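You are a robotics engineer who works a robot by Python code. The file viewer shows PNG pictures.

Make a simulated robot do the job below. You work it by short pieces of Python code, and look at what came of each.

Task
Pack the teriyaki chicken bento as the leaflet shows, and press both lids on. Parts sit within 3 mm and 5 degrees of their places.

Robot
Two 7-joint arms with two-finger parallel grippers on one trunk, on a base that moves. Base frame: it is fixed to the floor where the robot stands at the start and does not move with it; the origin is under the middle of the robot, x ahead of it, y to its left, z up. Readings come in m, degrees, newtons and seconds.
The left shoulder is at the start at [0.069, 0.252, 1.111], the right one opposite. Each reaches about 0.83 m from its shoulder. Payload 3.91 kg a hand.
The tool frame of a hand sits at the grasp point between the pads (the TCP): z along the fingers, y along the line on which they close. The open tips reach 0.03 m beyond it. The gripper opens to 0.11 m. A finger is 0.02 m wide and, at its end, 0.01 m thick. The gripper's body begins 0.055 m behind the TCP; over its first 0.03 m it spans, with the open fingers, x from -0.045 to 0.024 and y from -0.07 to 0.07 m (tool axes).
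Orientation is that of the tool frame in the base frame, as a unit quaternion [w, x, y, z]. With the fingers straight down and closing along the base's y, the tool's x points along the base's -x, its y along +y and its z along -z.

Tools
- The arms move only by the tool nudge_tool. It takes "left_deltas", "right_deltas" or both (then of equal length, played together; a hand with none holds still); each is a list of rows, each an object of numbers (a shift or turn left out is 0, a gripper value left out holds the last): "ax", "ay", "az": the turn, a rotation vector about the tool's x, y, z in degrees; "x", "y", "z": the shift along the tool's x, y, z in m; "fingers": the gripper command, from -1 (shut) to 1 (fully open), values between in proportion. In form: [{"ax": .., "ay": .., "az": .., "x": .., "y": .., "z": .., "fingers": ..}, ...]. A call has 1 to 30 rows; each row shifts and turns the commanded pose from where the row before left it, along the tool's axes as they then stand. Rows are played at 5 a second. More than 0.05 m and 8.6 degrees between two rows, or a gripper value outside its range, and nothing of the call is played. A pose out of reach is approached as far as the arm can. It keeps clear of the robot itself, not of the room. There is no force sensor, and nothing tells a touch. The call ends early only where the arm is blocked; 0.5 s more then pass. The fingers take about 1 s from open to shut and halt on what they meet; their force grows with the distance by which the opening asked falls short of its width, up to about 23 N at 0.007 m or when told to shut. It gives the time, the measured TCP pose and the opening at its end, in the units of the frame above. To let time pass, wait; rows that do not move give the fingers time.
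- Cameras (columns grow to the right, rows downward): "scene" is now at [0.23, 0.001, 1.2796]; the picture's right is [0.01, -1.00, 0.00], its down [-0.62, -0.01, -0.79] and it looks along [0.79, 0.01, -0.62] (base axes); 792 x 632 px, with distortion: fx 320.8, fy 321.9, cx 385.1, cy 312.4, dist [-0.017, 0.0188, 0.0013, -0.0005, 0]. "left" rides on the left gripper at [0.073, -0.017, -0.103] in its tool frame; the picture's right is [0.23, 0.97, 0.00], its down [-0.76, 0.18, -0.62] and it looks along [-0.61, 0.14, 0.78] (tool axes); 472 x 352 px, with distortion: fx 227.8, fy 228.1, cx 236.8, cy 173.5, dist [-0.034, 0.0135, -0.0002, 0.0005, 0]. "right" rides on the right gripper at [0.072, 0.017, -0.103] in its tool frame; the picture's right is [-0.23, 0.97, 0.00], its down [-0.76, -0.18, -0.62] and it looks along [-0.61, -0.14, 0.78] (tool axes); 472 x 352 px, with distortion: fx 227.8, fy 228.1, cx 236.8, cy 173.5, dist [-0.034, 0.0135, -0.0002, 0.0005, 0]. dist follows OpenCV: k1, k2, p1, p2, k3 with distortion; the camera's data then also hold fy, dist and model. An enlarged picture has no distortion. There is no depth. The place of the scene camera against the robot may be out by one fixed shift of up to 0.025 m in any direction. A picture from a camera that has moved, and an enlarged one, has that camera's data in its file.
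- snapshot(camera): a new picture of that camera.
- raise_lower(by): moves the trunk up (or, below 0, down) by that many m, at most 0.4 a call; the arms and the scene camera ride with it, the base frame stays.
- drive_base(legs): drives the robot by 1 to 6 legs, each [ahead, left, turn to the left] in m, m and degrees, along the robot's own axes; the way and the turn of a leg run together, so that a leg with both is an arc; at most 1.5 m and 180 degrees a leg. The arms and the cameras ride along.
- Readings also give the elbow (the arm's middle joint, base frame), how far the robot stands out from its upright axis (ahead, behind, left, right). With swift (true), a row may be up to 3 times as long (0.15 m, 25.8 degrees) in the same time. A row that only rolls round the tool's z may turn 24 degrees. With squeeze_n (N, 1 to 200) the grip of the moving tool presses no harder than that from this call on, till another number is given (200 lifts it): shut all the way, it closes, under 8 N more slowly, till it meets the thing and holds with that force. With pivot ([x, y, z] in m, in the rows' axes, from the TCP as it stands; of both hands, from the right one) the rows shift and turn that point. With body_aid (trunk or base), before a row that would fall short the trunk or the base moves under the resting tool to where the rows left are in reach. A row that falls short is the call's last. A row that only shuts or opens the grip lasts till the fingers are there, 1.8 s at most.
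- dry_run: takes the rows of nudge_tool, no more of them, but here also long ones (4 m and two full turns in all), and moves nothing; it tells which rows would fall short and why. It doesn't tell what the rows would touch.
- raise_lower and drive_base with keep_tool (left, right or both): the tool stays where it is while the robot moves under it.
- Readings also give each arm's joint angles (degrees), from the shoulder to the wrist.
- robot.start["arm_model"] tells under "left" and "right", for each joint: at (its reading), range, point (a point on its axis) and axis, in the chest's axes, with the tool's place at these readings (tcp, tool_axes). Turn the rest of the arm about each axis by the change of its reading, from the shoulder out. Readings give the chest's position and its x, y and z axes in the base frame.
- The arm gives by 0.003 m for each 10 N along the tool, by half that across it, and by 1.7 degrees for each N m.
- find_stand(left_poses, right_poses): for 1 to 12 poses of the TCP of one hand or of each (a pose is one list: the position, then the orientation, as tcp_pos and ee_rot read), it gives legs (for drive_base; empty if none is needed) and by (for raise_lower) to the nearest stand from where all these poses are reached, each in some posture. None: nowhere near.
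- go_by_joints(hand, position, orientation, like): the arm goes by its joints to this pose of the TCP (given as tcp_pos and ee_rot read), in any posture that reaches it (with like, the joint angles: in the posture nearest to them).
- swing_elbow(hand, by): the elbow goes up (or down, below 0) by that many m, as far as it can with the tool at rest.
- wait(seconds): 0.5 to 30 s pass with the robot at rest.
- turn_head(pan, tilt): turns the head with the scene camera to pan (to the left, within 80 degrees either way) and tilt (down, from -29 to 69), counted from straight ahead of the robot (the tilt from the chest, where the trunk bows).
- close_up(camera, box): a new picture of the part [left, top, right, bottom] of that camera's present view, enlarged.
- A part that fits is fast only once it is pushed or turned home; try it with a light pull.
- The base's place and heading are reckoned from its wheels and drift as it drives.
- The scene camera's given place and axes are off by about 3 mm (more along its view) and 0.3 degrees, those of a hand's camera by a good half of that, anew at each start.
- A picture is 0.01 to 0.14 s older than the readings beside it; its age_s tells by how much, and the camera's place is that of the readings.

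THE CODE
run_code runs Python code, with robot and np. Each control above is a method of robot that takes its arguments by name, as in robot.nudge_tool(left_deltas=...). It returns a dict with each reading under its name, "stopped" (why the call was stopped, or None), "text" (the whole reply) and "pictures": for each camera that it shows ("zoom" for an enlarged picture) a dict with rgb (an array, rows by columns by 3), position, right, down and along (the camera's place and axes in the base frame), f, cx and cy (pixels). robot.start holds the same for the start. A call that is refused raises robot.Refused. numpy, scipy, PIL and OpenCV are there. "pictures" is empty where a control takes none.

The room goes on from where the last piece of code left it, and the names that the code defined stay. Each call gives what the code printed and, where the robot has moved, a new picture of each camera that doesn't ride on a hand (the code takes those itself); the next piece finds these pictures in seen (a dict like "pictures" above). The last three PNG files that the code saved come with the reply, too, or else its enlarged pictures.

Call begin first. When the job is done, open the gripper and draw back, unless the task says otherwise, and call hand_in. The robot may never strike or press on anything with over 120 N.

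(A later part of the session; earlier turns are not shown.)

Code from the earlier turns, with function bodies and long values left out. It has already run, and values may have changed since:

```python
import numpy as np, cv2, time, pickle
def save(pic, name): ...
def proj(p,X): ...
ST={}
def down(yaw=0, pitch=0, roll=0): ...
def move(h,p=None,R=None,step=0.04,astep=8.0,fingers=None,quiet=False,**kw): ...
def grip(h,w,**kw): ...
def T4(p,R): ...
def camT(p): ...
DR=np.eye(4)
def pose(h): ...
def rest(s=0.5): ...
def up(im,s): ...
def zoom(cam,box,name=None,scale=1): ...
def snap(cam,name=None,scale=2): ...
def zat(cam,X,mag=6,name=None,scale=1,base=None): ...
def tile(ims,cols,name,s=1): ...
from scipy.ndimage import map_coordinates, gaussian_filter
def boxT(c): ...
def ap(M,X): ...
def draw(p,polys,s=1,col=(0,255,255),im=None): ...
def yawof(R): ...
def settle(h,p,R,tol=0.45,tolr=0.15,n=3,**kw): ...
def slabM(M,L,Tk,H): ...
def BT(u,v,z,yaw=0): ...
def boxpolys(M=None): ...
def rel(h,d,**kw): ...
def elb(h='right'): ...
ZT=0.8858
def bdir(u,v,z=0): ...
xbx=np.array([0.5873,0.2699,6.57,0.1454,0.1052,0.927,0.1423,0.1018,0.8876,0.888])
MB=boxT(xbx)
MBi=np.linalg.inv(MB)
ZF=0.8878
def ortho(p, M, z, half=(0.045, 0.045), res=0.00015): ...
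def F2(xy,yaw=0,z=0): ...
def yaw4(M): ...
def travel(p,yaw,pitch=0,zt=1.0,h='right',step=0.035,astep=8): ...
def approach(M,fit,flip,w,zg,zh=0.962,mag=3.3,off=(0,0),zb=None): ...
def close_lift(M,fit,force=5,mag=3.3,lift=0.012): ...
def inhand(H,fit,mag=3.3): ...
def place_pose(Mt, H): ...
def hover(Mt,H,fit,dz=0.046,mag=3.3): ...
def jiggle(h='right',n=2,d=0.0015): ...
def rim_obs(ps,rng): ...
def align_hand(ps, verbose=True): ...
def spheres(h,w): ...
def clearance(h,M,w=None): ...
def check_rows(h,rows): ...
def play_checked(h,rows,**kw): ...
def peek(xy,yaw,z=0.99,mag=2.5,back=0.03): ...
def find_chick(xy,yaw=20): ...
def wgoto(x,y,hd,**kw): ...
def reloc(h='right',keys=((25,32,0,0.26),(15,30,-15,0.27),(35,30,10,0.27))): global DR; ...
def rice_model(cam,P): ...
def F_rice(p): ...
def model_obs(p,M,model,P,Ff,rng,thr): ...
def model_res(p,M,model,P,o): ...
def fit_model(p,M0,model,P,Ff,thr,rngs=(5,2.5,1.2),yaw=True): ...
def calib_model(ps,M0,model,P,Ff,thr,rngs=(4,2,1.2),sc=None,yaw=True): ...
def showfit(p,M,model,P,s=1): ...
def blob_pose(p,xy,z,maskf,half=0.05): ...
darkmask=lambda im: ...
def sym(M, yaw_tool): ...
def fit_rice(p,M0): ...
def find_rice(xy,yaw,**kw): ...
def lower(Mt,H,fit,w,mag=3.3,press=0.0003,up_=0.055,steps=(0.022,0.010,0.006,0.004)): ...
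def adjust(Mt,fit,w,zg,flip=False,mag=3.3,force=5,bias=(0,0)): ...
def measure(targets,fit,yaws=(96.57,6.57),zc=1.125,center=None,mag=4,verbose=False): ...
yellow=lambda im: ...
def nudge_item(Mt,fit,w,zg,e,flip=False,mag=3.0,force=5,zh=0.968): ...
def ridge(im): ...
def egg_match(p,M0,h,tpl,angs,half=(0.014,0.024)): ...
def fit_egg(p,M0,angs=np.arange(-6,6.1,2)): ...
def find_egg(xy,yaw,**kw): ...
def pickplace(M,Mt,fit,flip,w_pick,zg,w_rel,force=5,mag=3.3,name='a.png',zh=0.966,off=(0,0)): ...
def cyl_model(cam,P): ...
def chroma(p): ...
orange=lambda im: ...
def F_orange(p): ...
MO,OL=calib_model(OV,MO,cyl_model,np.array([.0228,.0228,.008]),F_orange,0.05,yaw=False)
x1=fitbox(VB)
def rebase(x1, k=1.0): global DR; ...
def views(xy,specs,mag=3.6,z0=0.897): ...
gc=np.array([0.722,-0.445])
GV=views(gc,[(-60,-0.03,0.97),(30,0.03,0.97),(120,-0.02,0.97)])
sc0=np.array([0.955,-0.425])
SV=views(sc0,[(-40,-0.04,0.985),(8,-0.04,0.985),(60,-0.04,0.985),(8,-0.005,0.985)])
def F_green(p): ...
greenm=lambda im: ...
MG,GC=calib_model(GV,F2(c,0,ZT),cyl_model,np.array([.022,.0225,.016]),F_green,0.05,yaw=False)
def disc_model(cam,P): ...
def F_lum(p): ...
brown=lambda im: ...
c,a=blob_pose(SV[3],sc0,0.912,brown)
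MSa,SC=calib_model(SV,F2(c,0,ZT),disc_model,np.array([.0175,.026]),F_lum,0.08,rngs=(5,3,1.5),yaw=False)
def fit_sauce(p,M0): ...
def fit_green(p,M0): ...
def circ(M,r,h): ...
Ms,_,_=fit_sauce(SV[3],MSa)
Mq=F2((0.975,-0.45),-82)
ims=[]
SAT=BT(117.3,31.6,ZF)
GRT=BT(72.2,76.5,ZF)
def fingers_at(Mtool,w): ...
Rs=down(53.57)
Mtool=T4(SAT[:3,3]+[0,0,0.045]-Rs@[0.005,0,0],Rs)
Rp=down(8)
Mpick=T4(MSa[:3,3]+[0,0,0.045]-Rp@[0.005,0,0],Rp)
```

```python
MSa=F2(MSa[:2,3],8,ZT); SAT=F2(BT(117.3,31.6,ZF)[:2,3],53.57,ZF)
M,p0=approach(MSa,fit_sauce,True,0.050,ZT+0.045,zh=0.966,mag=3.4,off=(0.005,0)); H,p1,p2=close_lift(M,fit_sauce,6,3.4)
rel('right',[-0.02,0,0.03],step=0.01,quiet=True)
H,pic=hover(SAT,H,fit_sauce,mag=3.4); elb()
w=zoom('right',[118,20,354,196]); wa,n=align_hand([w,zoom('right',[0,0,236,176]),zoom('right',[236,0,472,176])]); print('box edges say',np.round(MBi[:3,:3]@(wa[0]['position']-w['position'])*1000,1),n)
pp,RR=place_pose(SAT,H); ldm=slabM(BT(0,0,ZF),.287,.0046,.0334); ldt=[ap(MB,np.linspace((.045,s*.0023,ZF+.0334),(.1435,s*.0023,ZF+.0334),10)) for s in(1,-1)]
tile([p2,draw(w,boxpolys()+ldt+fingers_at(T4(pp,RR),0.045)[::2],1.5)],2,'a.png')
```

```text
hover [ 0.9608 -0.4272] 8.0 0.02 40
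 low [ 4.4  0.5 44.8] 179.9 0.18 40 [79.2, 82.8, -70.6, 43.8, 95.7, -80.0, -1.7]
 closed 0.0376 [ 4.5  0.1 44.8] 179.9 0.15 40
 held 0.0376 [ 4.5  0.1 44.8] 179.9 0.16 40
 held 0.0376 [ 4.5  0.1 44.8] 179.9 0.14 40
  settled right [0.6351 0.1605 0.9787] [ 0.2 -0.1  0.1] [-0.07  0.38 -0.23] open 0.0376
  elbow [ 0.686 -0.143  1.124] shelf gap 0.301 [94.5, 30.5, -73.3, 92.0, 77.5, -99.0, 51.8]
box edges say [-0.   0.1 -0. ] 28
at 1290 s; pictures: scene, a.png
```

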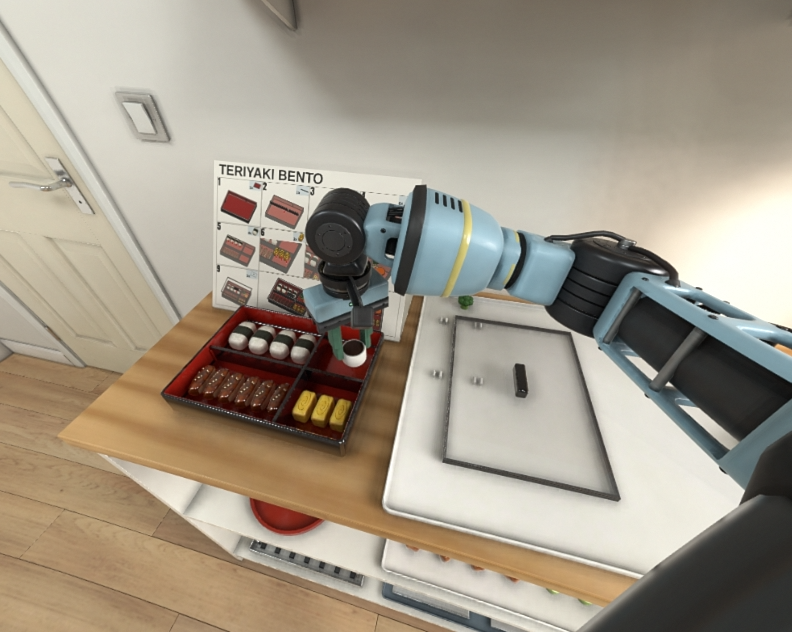

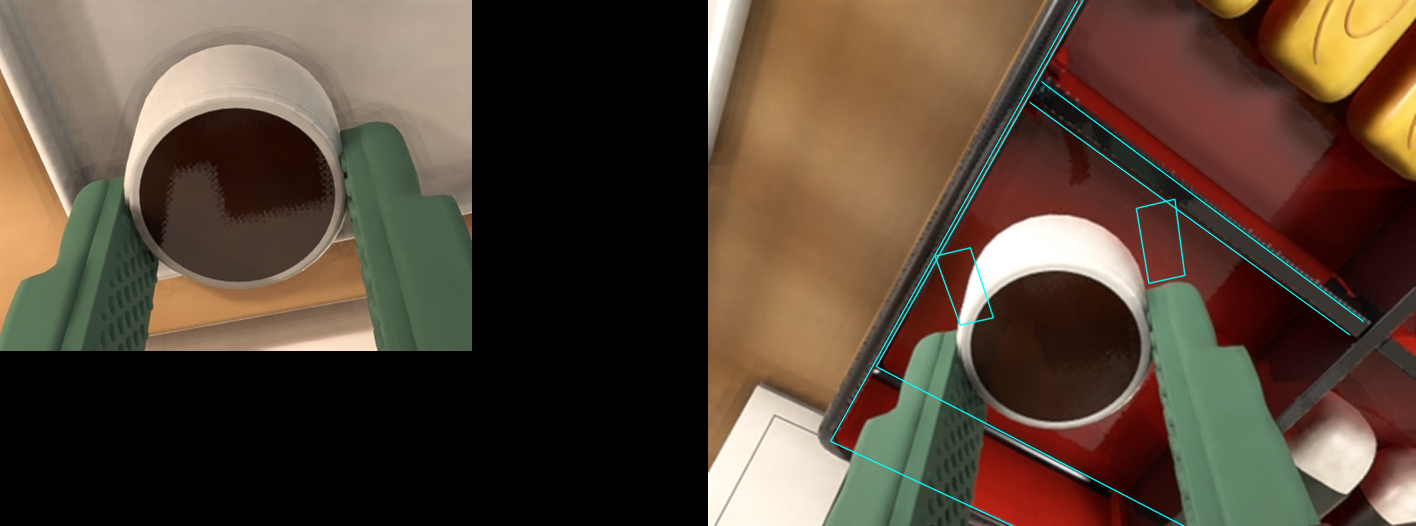

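```python
import inspect
import re,glob
src=''
for f in sorted(glob.glob('/workdir/lib*.py')): src+=f'\n#### {f}\n'+open(f).read()
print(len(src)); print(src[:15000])
```

```text
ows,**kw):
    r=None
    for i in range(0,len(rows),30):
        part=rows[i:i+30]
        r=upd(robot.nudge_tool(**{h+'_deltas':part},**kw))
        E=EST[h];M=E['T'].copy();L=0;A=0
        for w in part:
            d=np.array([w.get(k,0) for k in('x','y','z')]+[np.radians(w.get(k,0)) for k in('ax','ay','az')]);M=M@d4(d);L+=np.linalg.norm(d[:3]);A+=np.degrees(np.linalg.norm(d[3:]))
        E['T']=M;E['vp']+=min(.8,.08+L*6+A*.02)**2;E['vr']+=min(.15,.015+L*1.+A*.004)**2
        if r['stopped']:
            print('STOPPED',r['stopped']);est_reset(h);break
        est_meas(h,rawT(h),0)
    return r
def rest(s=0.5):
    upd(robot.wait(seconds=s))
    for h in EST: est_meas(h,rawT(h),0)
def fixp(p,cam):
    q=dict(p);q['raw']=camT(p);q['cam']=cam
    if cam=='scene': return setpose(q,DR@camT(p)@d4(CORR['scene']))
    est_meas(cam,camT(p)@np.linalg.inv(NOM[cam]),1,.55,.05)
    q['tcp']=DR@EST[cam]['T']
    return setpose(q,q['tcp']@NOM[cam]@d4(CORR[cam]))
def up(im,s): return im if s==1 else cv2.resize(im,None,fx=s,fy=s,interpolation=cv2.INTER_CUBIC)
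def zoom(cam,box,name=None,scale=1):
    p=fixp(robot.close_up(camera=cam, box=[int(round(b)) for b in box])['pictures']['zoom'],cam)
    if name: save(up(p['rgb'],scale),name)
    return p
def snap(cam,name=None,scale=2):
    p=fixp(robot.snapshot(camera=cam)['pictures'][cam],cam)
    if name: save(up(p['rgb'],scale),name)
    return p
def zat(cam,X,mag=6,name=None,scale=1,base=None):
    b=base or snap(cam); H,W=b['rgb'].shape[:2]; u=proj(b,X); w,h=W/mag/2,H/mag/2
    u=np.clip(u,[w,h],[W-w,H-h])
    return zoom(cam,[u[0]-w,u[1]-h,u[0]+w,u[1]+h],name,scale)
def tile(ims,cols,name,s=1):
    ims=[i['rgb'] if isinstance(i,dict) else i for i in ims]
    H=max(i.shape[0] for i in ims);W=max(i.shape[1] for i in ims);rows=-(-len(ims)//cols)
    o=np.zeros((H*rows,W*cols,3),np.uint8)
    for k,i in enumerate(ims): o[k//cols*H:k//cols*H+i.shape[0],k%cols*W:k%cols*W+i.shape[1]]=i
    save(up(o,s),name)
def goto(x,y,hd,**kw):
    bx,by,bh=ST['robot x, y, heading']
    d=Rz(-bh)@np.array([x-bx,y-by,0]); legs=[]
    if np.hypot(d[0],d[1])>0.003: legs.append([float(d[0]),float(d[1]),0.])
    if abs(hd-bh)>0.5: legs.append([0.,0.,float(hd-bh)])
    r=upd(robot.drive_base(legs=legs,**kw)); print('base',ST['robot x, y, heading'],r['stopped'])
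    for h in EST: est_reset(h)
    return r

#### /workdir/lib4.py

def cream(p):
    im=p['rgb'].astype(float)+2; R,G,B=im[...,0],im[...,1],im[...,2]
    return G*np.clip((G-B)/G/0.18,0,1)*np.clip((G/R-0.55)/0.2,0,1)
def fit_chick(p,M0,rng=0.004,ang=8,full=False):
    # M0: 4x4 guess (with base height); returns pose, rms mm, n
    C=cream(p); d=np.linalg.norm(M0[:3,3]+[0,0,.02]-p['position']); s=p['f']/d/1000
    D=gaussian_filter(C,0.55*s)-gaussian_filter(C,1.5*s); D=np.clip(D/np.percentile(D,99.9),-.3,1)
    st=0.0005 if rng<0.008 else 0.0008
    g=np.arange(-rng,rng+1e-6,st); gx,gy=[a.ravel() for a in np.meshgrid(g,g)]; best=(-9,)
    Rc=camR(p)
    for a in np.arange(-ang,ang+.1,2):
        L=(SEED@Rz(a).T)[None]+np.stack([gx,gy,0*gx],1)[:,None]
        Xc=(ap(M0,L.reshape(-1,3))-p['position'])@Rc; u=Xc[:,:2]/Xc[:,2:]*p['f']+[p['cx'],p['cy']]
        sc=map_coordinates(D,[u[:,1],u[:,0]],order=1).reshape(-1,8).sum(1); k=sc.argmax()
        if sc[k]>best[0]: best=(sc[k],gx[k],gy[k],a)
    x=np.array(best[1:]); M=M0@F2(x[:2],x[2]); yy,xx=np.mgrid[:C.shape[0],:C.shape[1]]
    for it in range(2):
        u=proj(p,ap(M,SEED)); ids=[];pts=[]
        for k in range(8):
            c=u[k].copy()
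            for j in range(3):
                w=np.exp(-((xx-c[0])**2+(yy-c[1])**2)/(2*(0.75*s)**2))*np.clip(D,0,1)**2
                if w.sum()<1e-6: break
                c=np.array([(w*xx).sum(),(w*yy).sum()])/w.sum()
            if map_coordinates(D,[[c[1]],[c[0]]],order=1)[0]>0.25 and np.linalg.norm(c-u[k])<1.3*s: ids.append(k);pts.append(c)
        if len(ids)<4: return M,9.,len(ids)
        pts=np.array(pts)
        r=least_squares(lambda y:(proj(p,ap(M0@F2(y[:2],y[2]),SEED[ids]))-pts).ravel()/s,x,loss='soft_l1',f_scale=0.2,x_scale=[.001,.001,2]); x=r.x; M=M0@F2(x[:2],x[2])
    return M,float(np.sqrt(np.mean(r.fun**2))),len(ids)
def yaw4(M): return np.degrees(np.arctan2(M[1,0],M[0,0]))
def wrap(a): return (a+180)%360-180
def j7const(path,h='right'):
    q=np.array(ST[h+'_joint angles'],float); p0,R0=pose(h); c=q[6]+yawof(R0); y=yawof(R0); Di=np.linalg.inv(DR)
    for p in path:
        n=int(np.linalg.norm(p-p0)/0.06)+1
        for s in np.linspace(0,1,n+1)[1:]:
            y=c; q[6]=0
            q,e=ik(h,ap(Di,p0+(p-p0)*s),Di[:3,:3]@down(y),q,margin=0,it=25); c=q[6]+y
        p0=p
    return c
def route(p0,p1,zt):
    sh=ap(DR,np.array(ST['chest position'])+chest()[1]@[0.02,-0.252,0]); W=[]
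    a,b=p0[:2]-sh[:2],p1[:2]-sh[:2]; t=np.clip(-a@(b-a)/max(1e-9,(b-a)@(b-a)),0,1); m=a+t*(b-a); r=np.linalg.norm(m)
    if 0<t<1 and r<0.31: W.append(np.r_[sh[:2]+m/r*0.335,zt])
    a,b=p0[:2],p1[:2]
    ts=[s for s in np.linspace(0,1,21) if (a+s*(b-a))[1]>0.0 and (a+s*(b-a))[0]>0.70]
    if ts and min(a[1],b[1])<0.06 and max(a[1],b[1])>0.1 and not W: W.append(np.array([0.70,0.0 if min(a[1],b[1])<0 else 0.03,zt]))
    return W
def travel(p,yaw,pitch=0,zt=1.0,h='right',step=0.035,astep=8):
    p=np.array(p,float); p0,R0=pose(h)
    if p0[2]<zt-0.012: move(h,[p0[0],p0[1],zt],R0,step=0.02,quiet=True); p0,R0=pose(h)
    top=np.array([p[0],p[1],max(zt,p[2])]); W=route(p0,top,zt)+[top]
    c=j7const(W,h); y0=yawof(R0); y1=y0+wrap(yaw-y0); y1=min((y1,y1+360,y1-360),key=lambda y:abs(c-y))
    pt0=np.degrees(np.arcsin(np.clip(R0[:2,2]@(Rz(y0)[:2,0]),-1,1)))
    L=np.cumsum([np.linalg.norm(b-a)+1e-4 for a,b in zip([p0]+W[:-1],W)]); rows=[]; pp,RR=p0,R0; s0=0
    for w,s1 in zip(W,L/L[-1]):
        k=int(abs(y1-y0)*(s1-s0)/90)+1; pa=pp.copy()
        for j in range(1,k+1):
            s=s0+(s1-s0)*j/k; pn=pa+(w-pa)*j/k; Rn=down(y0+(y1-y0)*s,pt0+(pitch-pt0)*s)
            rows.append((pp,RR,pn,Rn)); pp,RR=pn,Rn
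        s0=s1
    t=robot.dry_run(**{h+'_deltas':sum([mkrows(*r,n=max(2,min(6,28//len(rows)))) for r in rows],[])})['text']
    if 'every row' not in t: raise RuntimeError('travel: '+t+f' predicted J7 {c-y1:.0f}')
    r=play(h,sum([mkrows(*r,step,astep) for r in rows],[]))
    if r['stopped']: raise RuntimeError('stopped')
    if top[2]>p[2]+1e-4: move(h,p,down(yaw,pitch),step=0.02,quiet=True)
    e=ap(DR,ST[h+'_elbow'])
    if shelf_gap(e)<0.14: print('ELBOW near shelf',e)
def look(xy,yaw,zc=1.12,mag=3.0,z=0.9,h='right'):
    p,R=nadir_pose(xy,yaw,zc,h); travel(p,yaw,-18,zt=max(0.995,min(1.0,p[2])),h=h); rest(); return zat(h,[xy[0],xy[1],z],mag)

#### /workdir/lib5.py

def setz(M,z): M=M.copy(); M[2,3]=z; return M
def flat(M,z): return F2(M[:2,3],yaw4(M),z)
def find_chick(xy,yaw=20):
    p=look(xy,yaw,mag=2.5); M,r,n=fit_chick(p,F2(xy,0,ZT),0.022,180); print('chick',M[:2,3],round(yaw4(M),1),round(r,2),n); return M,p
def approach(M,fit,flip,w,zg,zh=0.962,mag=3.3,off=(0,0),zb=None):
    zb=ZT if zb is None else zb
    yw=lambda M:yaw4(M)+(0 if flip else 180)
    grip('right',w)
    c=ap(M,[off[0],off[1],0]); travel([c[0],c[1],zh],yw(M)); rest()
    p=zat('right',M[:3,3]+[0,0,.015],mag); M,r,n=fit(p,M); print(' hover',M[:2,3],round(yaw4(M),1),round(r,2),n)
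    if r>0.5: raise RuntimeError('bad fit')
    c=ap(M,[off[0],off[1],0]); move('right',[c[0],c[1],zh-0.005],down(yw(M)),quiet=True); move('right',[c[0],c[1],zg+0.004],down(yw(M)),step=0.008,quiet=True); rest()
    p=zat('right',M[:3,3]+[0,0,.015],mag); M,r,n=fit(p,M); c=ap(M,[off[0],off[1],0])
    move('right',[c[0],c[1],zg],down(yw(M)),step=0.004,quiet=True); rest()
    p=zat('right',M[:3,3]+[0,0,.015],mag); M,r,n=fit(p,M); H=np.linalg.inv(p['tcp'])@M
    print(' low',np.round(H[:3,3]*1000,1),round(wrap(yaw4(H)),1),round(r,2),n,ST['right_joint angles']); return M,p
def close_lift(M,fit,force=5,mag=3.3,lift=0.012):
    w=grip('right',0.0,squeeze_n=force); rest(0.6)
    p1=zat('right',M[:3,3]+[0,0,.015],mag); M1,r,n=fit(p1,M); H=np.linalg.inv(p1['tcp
at 1290 s; pictures: none, as the robot has not moved
```

```python
Mf,pa,pb=lower(SAT,H,fit_sauce,0.045,3.4)
tile([pa,pb],2,'a.png',0.9)
```

```text
held 0.0376 [ 4.5  0.1 44.8] 179.9 0.15 40
  released du,dv [-0.   0.4] dyaw 0.0 rms 0.28 40 open 0.0447
  after du,dv [0.5 0.3] dyaw 0.0 rms 0.1 40 open 0.0447
at 1298 s; pictures: scene, a.png
```

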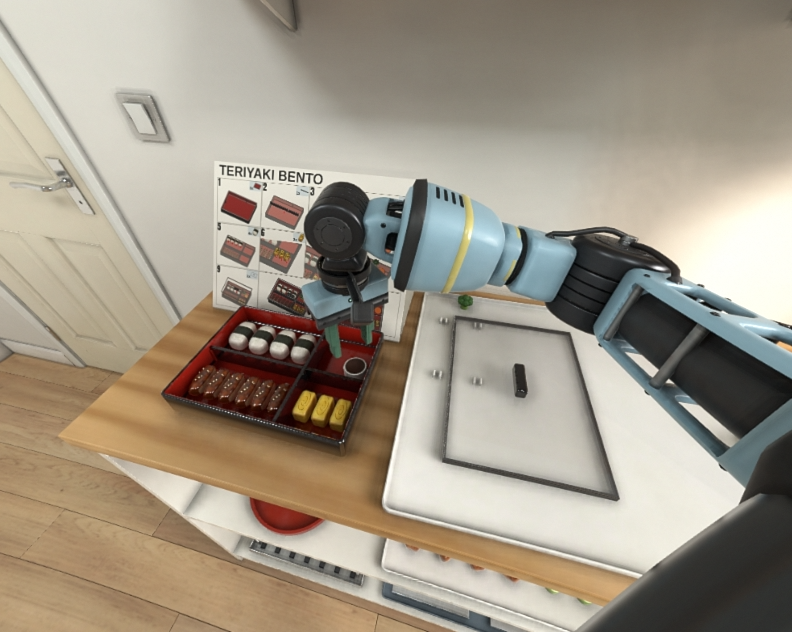

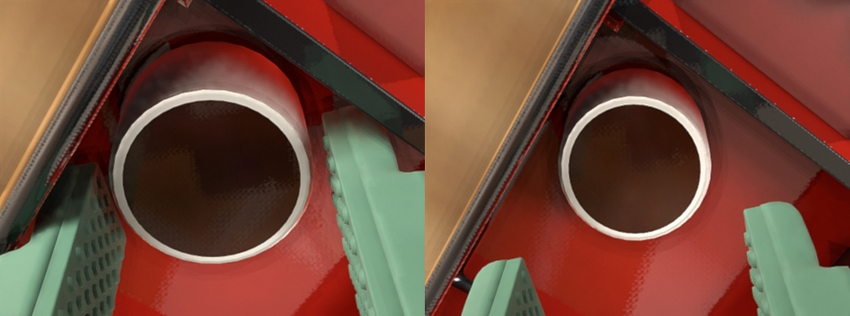

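```python
E,pics=measure([SAT],fit_sauce,yaws=(96.57,6.57,50))
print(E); tile(pics,3,'a.png',1); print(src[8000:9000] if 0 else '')
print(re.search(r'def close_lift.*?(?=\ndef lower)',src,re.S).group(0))
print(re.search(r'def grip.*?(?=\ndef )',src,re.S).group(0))
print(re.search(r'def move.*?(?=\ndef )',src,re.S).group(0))
```

```text
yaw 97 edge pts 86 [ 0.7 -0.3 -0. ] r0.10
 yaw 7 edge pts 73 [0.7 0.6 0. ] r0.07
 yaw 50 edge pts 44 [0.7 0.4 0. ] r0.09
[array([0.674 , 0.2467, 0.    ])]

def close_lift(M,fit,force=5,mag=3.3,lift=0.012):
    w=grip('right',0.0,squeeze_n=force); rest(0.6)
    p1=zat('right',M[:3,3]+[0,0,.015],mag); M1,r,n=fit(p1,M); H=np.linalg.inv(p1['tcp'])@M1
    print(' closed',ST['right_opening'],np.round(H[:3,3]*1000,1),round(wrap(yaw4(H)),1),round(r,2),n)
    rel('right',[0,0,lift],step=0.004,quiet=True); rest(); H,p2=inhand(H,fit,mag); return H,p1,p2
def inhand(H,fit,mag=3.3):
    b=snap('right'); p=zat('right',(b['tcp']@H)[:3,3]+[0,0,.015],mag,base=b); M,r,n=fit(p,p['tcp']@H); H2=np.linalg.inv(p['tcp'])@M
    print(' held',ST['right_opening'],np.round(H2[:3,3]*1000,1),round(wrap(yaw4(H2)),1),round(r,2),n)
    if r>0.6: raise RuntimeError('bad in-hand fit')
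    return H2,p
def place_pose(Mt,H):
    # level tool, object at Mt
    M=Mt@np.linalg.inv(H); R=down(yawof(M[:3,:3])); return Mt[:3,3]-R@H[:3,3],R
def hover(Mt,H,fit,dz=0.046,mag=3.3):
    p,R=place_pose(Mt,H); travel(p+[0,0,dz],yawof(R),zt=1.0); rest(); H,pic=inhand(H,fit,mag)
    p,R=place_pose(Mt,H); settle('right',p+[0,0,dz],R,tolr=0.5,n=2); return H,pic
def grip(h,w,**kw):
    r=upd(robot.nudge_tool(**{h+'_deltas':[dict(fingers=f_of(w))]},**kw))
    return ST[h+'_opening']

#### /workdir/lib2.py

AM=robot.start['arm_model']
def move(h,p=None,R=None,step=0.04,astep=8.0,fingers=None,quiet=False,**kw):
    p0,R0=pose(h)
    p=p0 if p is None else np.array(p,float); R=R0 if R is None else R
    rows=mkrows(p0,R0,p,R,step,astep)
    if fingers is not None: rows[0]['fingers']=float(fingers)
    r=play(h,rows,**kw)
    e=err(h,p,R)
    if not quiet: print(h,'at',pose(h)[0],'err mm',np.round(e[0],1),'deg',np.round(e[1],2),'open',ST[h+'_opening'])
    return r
at 1309 s; pictures: scene, a.png
```

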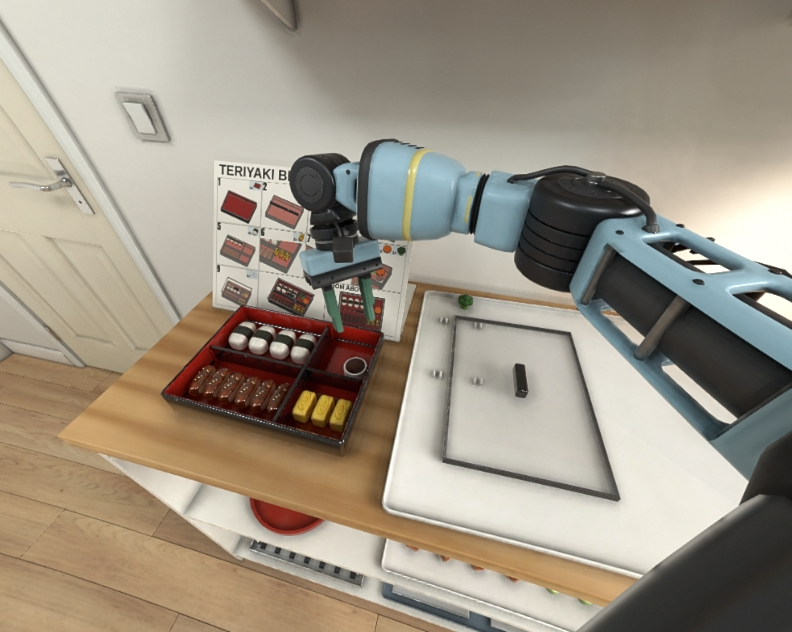

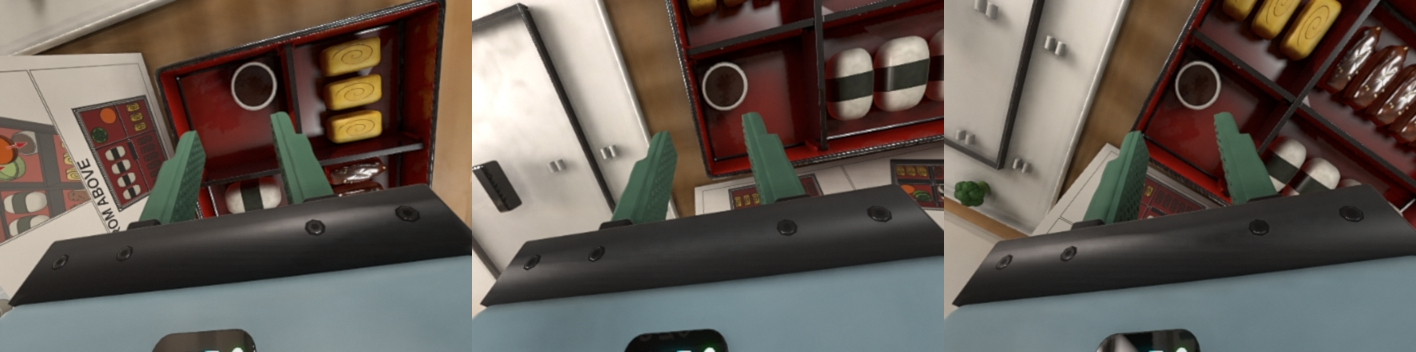

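```python
print(MG[:3,3],GC,OL,SC)
grip('right',0.045)
travel([MG[0,3],MG[1,3],1.0],yawof(pose('right')[1])-40); rest()
print(ST['right_joint angles'],yawof(pose('right')[1]))
b=snap('scene'); z1=zoom('scene',[300,210,420,330],'a.png'); z2=zoom('scene',[210,160,420,340],'b.png')
p=zat('right',MG[:3,3]+[0,0,.01],3,'c.png')
import os; print(os.listdir('/workdir'))
```

```text
[ 0.7227 -0.4454  0.8858] [0.0223 0.0226 0.0161] [0.0232 0.023  0.0073] [0.0171 0.0247]
[110.5, 130.1, -92.4, 115.5, 89.0, -88.5, 22.1] 9.709722096104228
['lib9.py', 'lib3.py', 'lib4.py', 'lib8.py', 'lib6.py', 'lib0.py', 'lib2.py', 'lib5.py', 'lib7.py', 'pics', 'runs', 'lib1.py']
at 1314 s; pictures: scene, a.png, b.png, c.png
```

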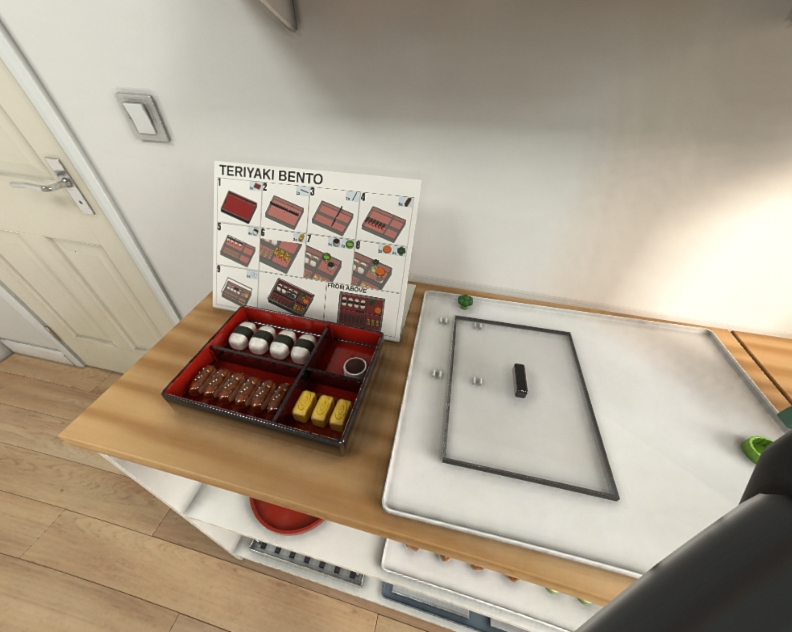

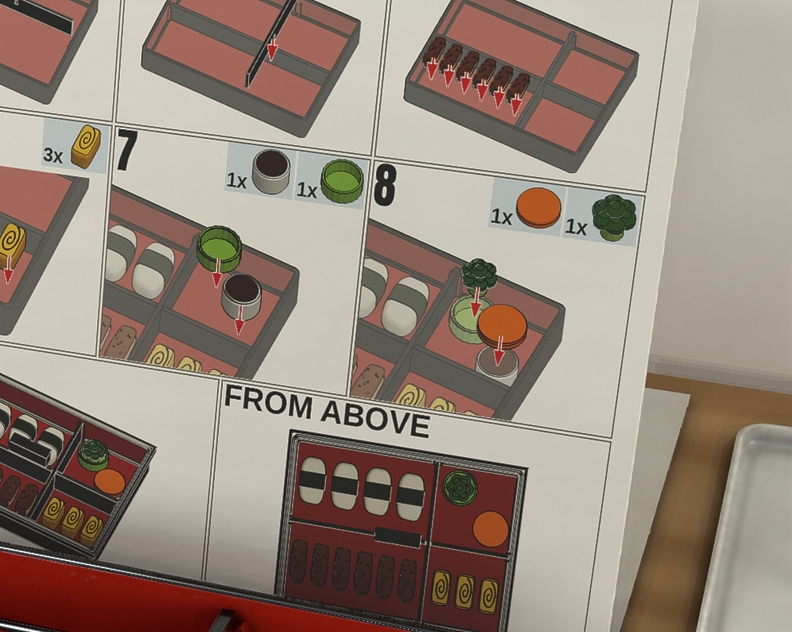

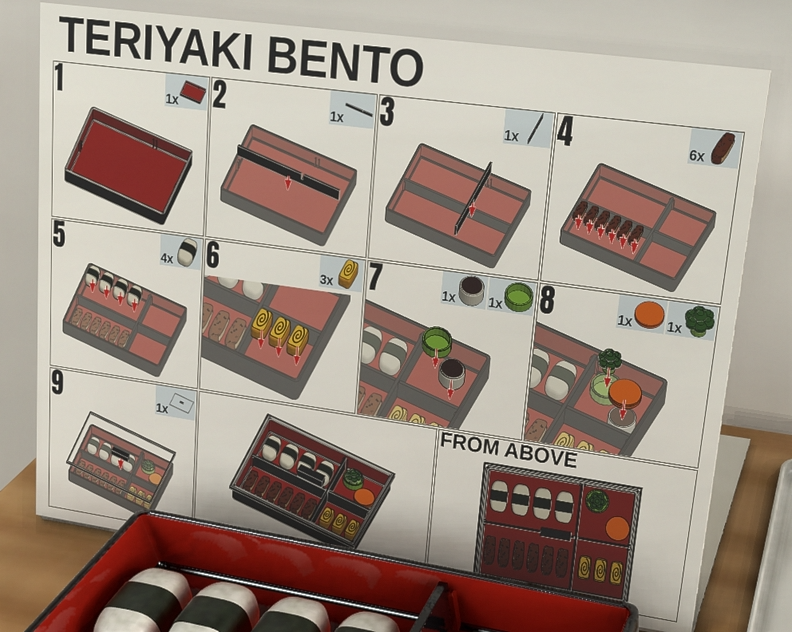

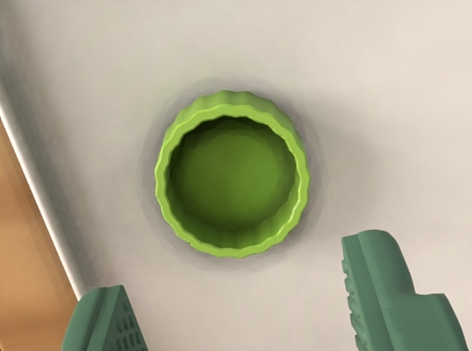

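```python
M=MG.copy()
for z in (0.98,0.955):
    move('right',[M[0,3],M[1,3],z],down(10),step=0.015,quiet=True); rest(); jiggle(n=1)
    p=zat('right',M[:3,3]+[0,0,.01],3.3); M,r,n=fit_green(p,M); print(M[:3,3],r,n)
im1=showfit(p,M,cyl_model,GC)
grip('right',0.008); rest()
settle('right',[M[0,3],M[1,3],0.938],down(10),step=0.006)
p2=zat('right',M[:3,3]+[0,0,.01],3.3); M2,r,n=fit_green(p2,M); print(M2[:3,3],r,n)
tile([im1,showfit(p2,M2,cyl_model,GC)],2,'a.png',1.2)
print([ (y,np.round(clearance('right',T4(GRT[:3,3]+[0,0,0.036],down(y)),0.02)[0],3)) for y in (6.57,30,53.57,-30)])
```

```text
[ 0.7226 -0.4451  0.8858] 0.22157394960960097 34
[ 0.7227 -0.4456  0.8858] 0.20546420985272643 34
  settled right [ 0.7227 -0.4456  0.938 ] [0. 0. 0.] [-0.  0. -0.] open 0.0078
[ 0.7224 -0.4457  0.8858] 0.2713419000016775 21
[(6.57, np.float64(0.042)), (30, np.float64(0.03)), (53.57, np.float64(0.018)), (-30, np.float64(0.021))]
at 1324 s; pictures: scene, a.png
```

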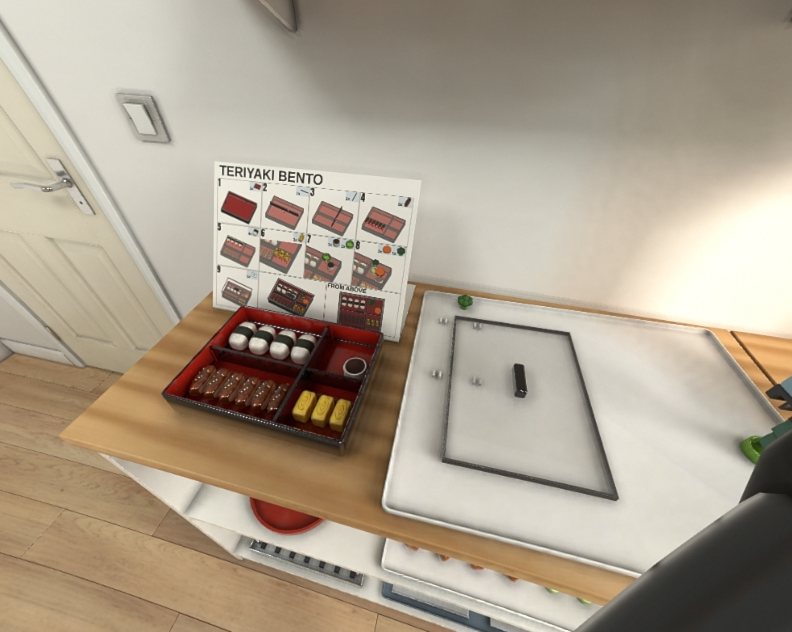

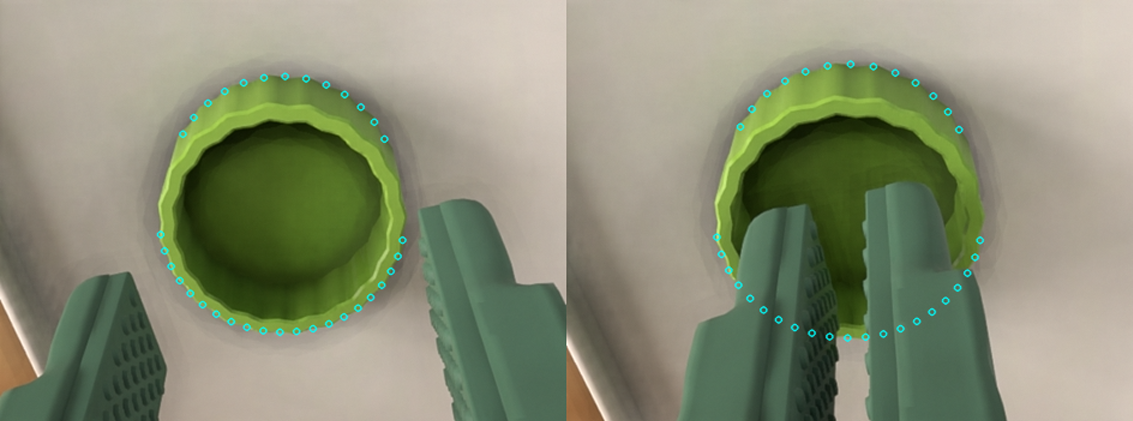

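```python
MG=M.copy()
move('right',[M[0,3],M[1,3],ZT+0.006+0.03],pose('right')[1],step=0.004,quiet=True); rest()
ims=[]
for w in (0.0115,0.015,0.0185):
    grip('right',w); rest(); print(w,ST['right_opening'])
    p=zat('right',M[:3,3]+[0,0,.01],3.3); ims.append(p)
    if ST['right_opening']<w-0.0016: break
tile(ims,3,'a.png',1)
```

```text
0.0115 0.0117
0.015 0.014
0.0185 0.015
at 1330 s; pictures: scene, a.png
```

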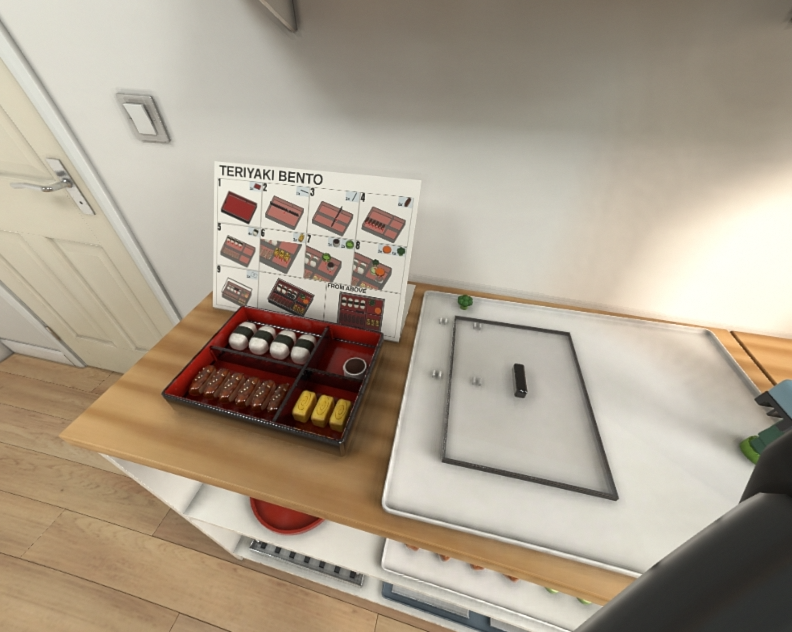

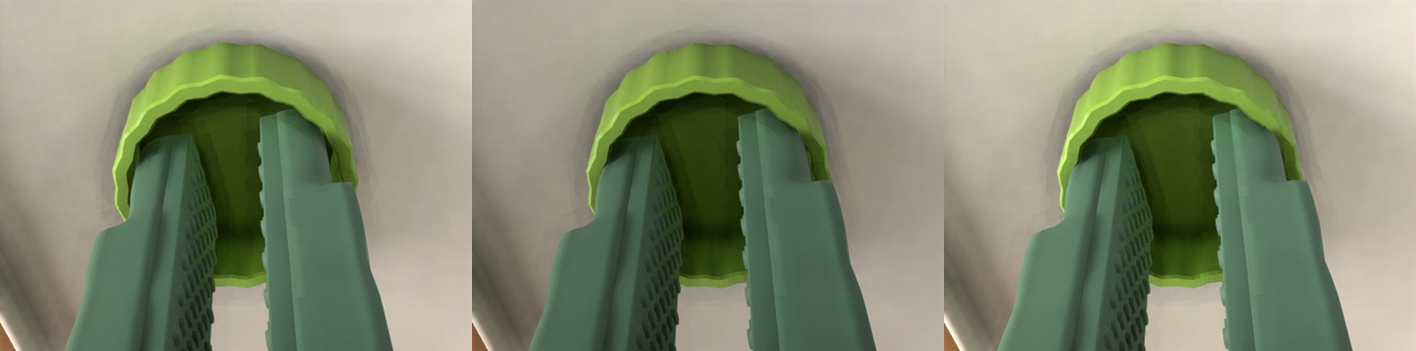

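```python
p1=zat('right',M[:3,3]+[0,0,.01],3.3); M1,r,n=fit_green(p1,M); H=np.linalg.inv(p1['tcp'])@M1; print(np.round(H[:3,3]*1000,1),r,n)
rel('right',[0,0,0.012],step=0.004,quiet=True); rest(1.0); H,p2=inhand(H,fit_green,3.3)
tile([showfit(p1,M1,cyl_model,GC),showfit(p2,p2['tcp']@H,cyl_model,GC)],2,'a.png',1.2)
```

```text
[ 0.2  0.1 36.2] 0.2571217387154333 19
 held 0.0151 [ 0.2  0.1 36.2] -170.1 0.25 19
at 1332 s; pictures: scene, a.png
```

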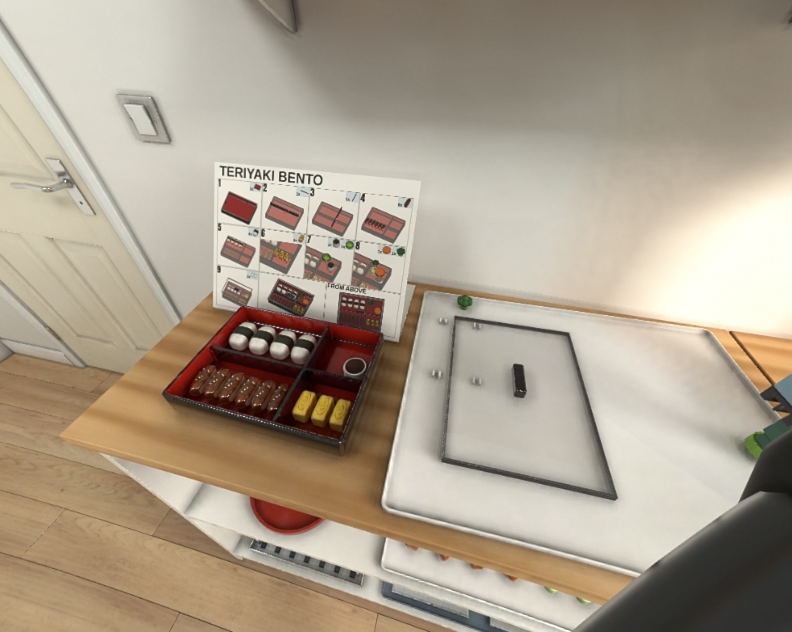

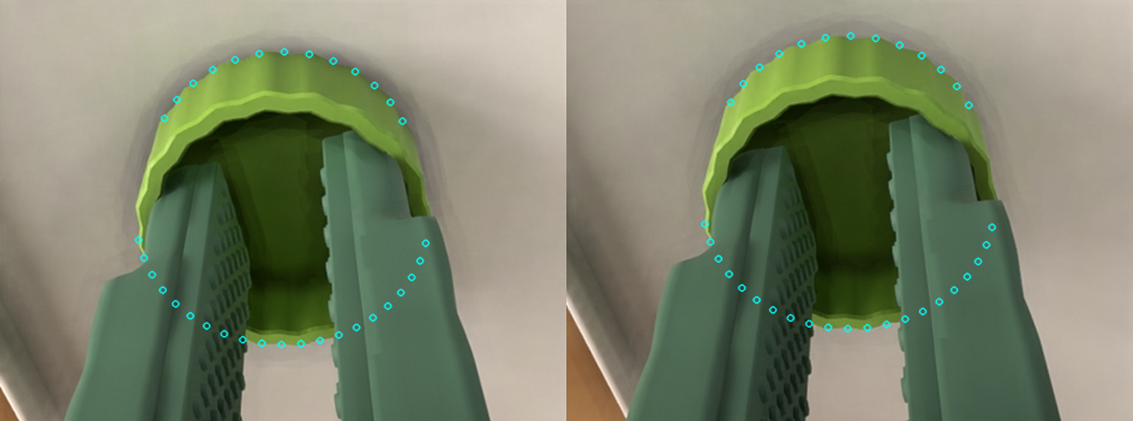

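```python
rel('right',[0,0,0.06],step=0.012,quiet=True); rest(); H,p2=inhand(H,fit_green,3.3)
p3=zat('right',(p2['tcp']@H)[:3,3]+[0,0,.016],4)
Mc=p3['tcp']@H; yt=yawof(p3['tcp'][:3,:3]); print(yt)
th=np.radians(np.arange(0,360,0.5)); rr=np.arange(0.016,0.025,0.00005)
TH,RR=np.meshgrid(th,rr); X=np.stack([Mc[0,3]+RR*np.cos(TH+np.radians(yt)),Mc[1,3]+RR*np.sin(TH+np.radians(yt)),0*RR+Mc[2,3]+0.0161],-1).reshape(-1,3)
u=proj(p3,X).astype(np.float32).reshape(len(rr),len(th),2); pol=cv2.remap(p3['rgb'],u[...,0],u[...,1],cv2.INTER_CUBIC)
pol=cv2.resize(pol,None,fx=2,fy=2)
for a in range(0,360,10): cv2.line(pol,(a*4,0),(a*4,12 if a%90 else 40),(255,0,0),1)
save(pol,'a.png')
```

```text
held 0.0151 [ 0.1  0.1 36.2] -170.1 0.25 20
9.871754677420652
at 1333 s; pictures: scene, a.png
```

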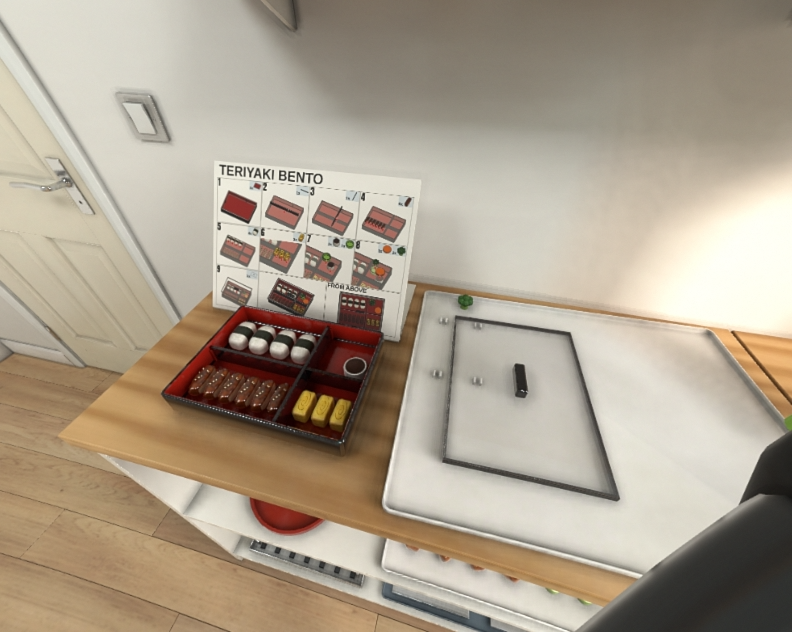

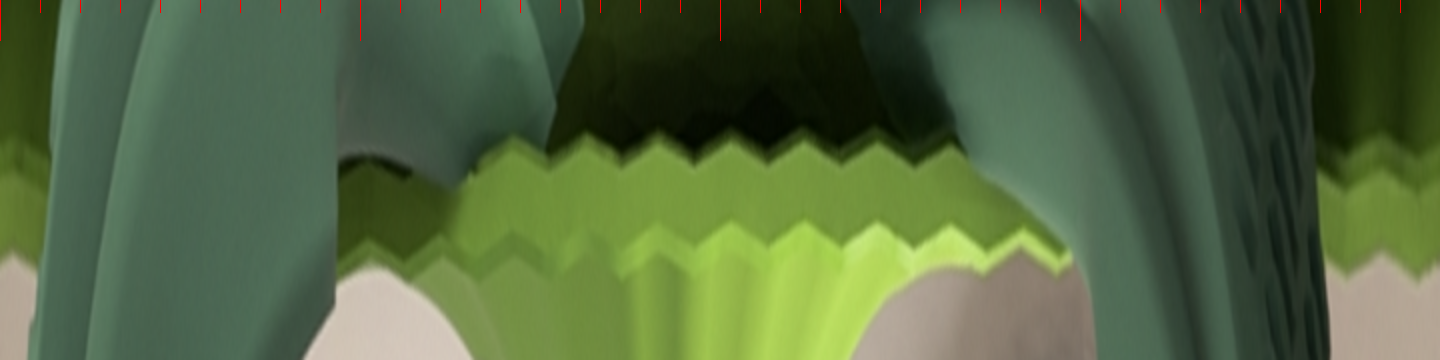

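```python
GRT2=T4(GRT[:3,3],(down(8.3)@H[:3,:3]))
print(GRT2[:3,2],GRT[:3,3])
H,pic=hover(GRT2,H,fit_green,dz=0.05)
b=snap('right'); wide=[zoom('right',[0,0,236,176]),zoom('right',[236,0,472,176])]; wa,n=align_hand(wide)
d=np.linalg.inv(camT(wide[0]))@camT(wa[0]); Tt=camT(wa[0])@np.linalg.inv(camT(wide[0]))
print(n,'shift at target',np.round(MBi[:3,:3]@(ap(Tt,GRT[:3,3])-GRT[:3,3])*1000,2))
save(up(b['rgb'],2),'a.png')
```

```text
[ 0.0032 -0.0005  1.    ] [0.6716 0.2069 0.8878]
 held 0.0151 [ 0.2  0.1 36.2] -170.1 0.3 19
  settled right [0.6718 0.2067 0.9739] [ 0.1 -0.2 -0.1] [-0.04  0.06  0.06] open 0.0151
109 shift at target [ 0.61 -0.1   0.25]
at 1341 s; pictures: scene, a.png
```

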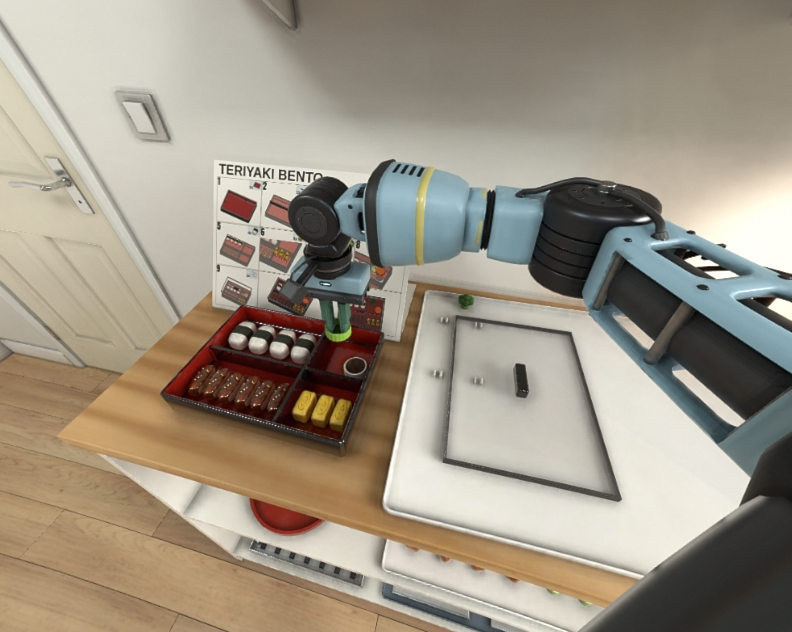

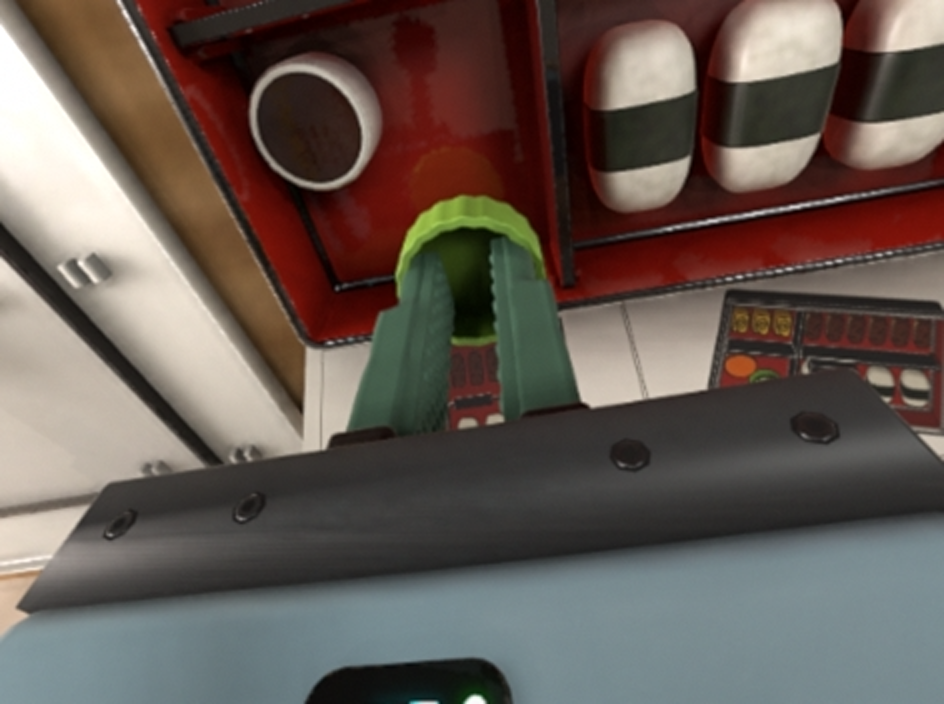

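```python
Gt=F2((GRT[:3,3]+bdir(-0.5,0))[:2],yaw4(GRT2),ZF)
Mf,pa,pb=lower(Gt,H,fit_green,0.007,3.3)
grip('right',0.06)
E,pics=measure([GRT],fit_green,yaws=(96.57,6.57,50))
print(E); tile([pa,pb]+pics,3,'a.png',1)
```

```text
held 0.0151 [-0.1 -0.3 36.2] -170.1 0.23 20
  released du,dv [-0.1  0.7] dyaw 0.0 rms 0.45 18 open 0.0084
  after du,dv [-0.1  0.3] dyaw -0.0 rms 0.35 26 open 0.0084
 yaw 97 edge pts 52 [-1.6 -1.1 -0. ] r0.29
 yaw 7 edge pts 52 [-1.2  0.5 -0. ] r0.45
 skip yaw 50 clearance 0.010 to leaflet at [0.7078 0.2234 1.0083]
[array([-1.3917, -0.307 , -0.    ])]
at 1359 s; pictures: scene, a.png
```

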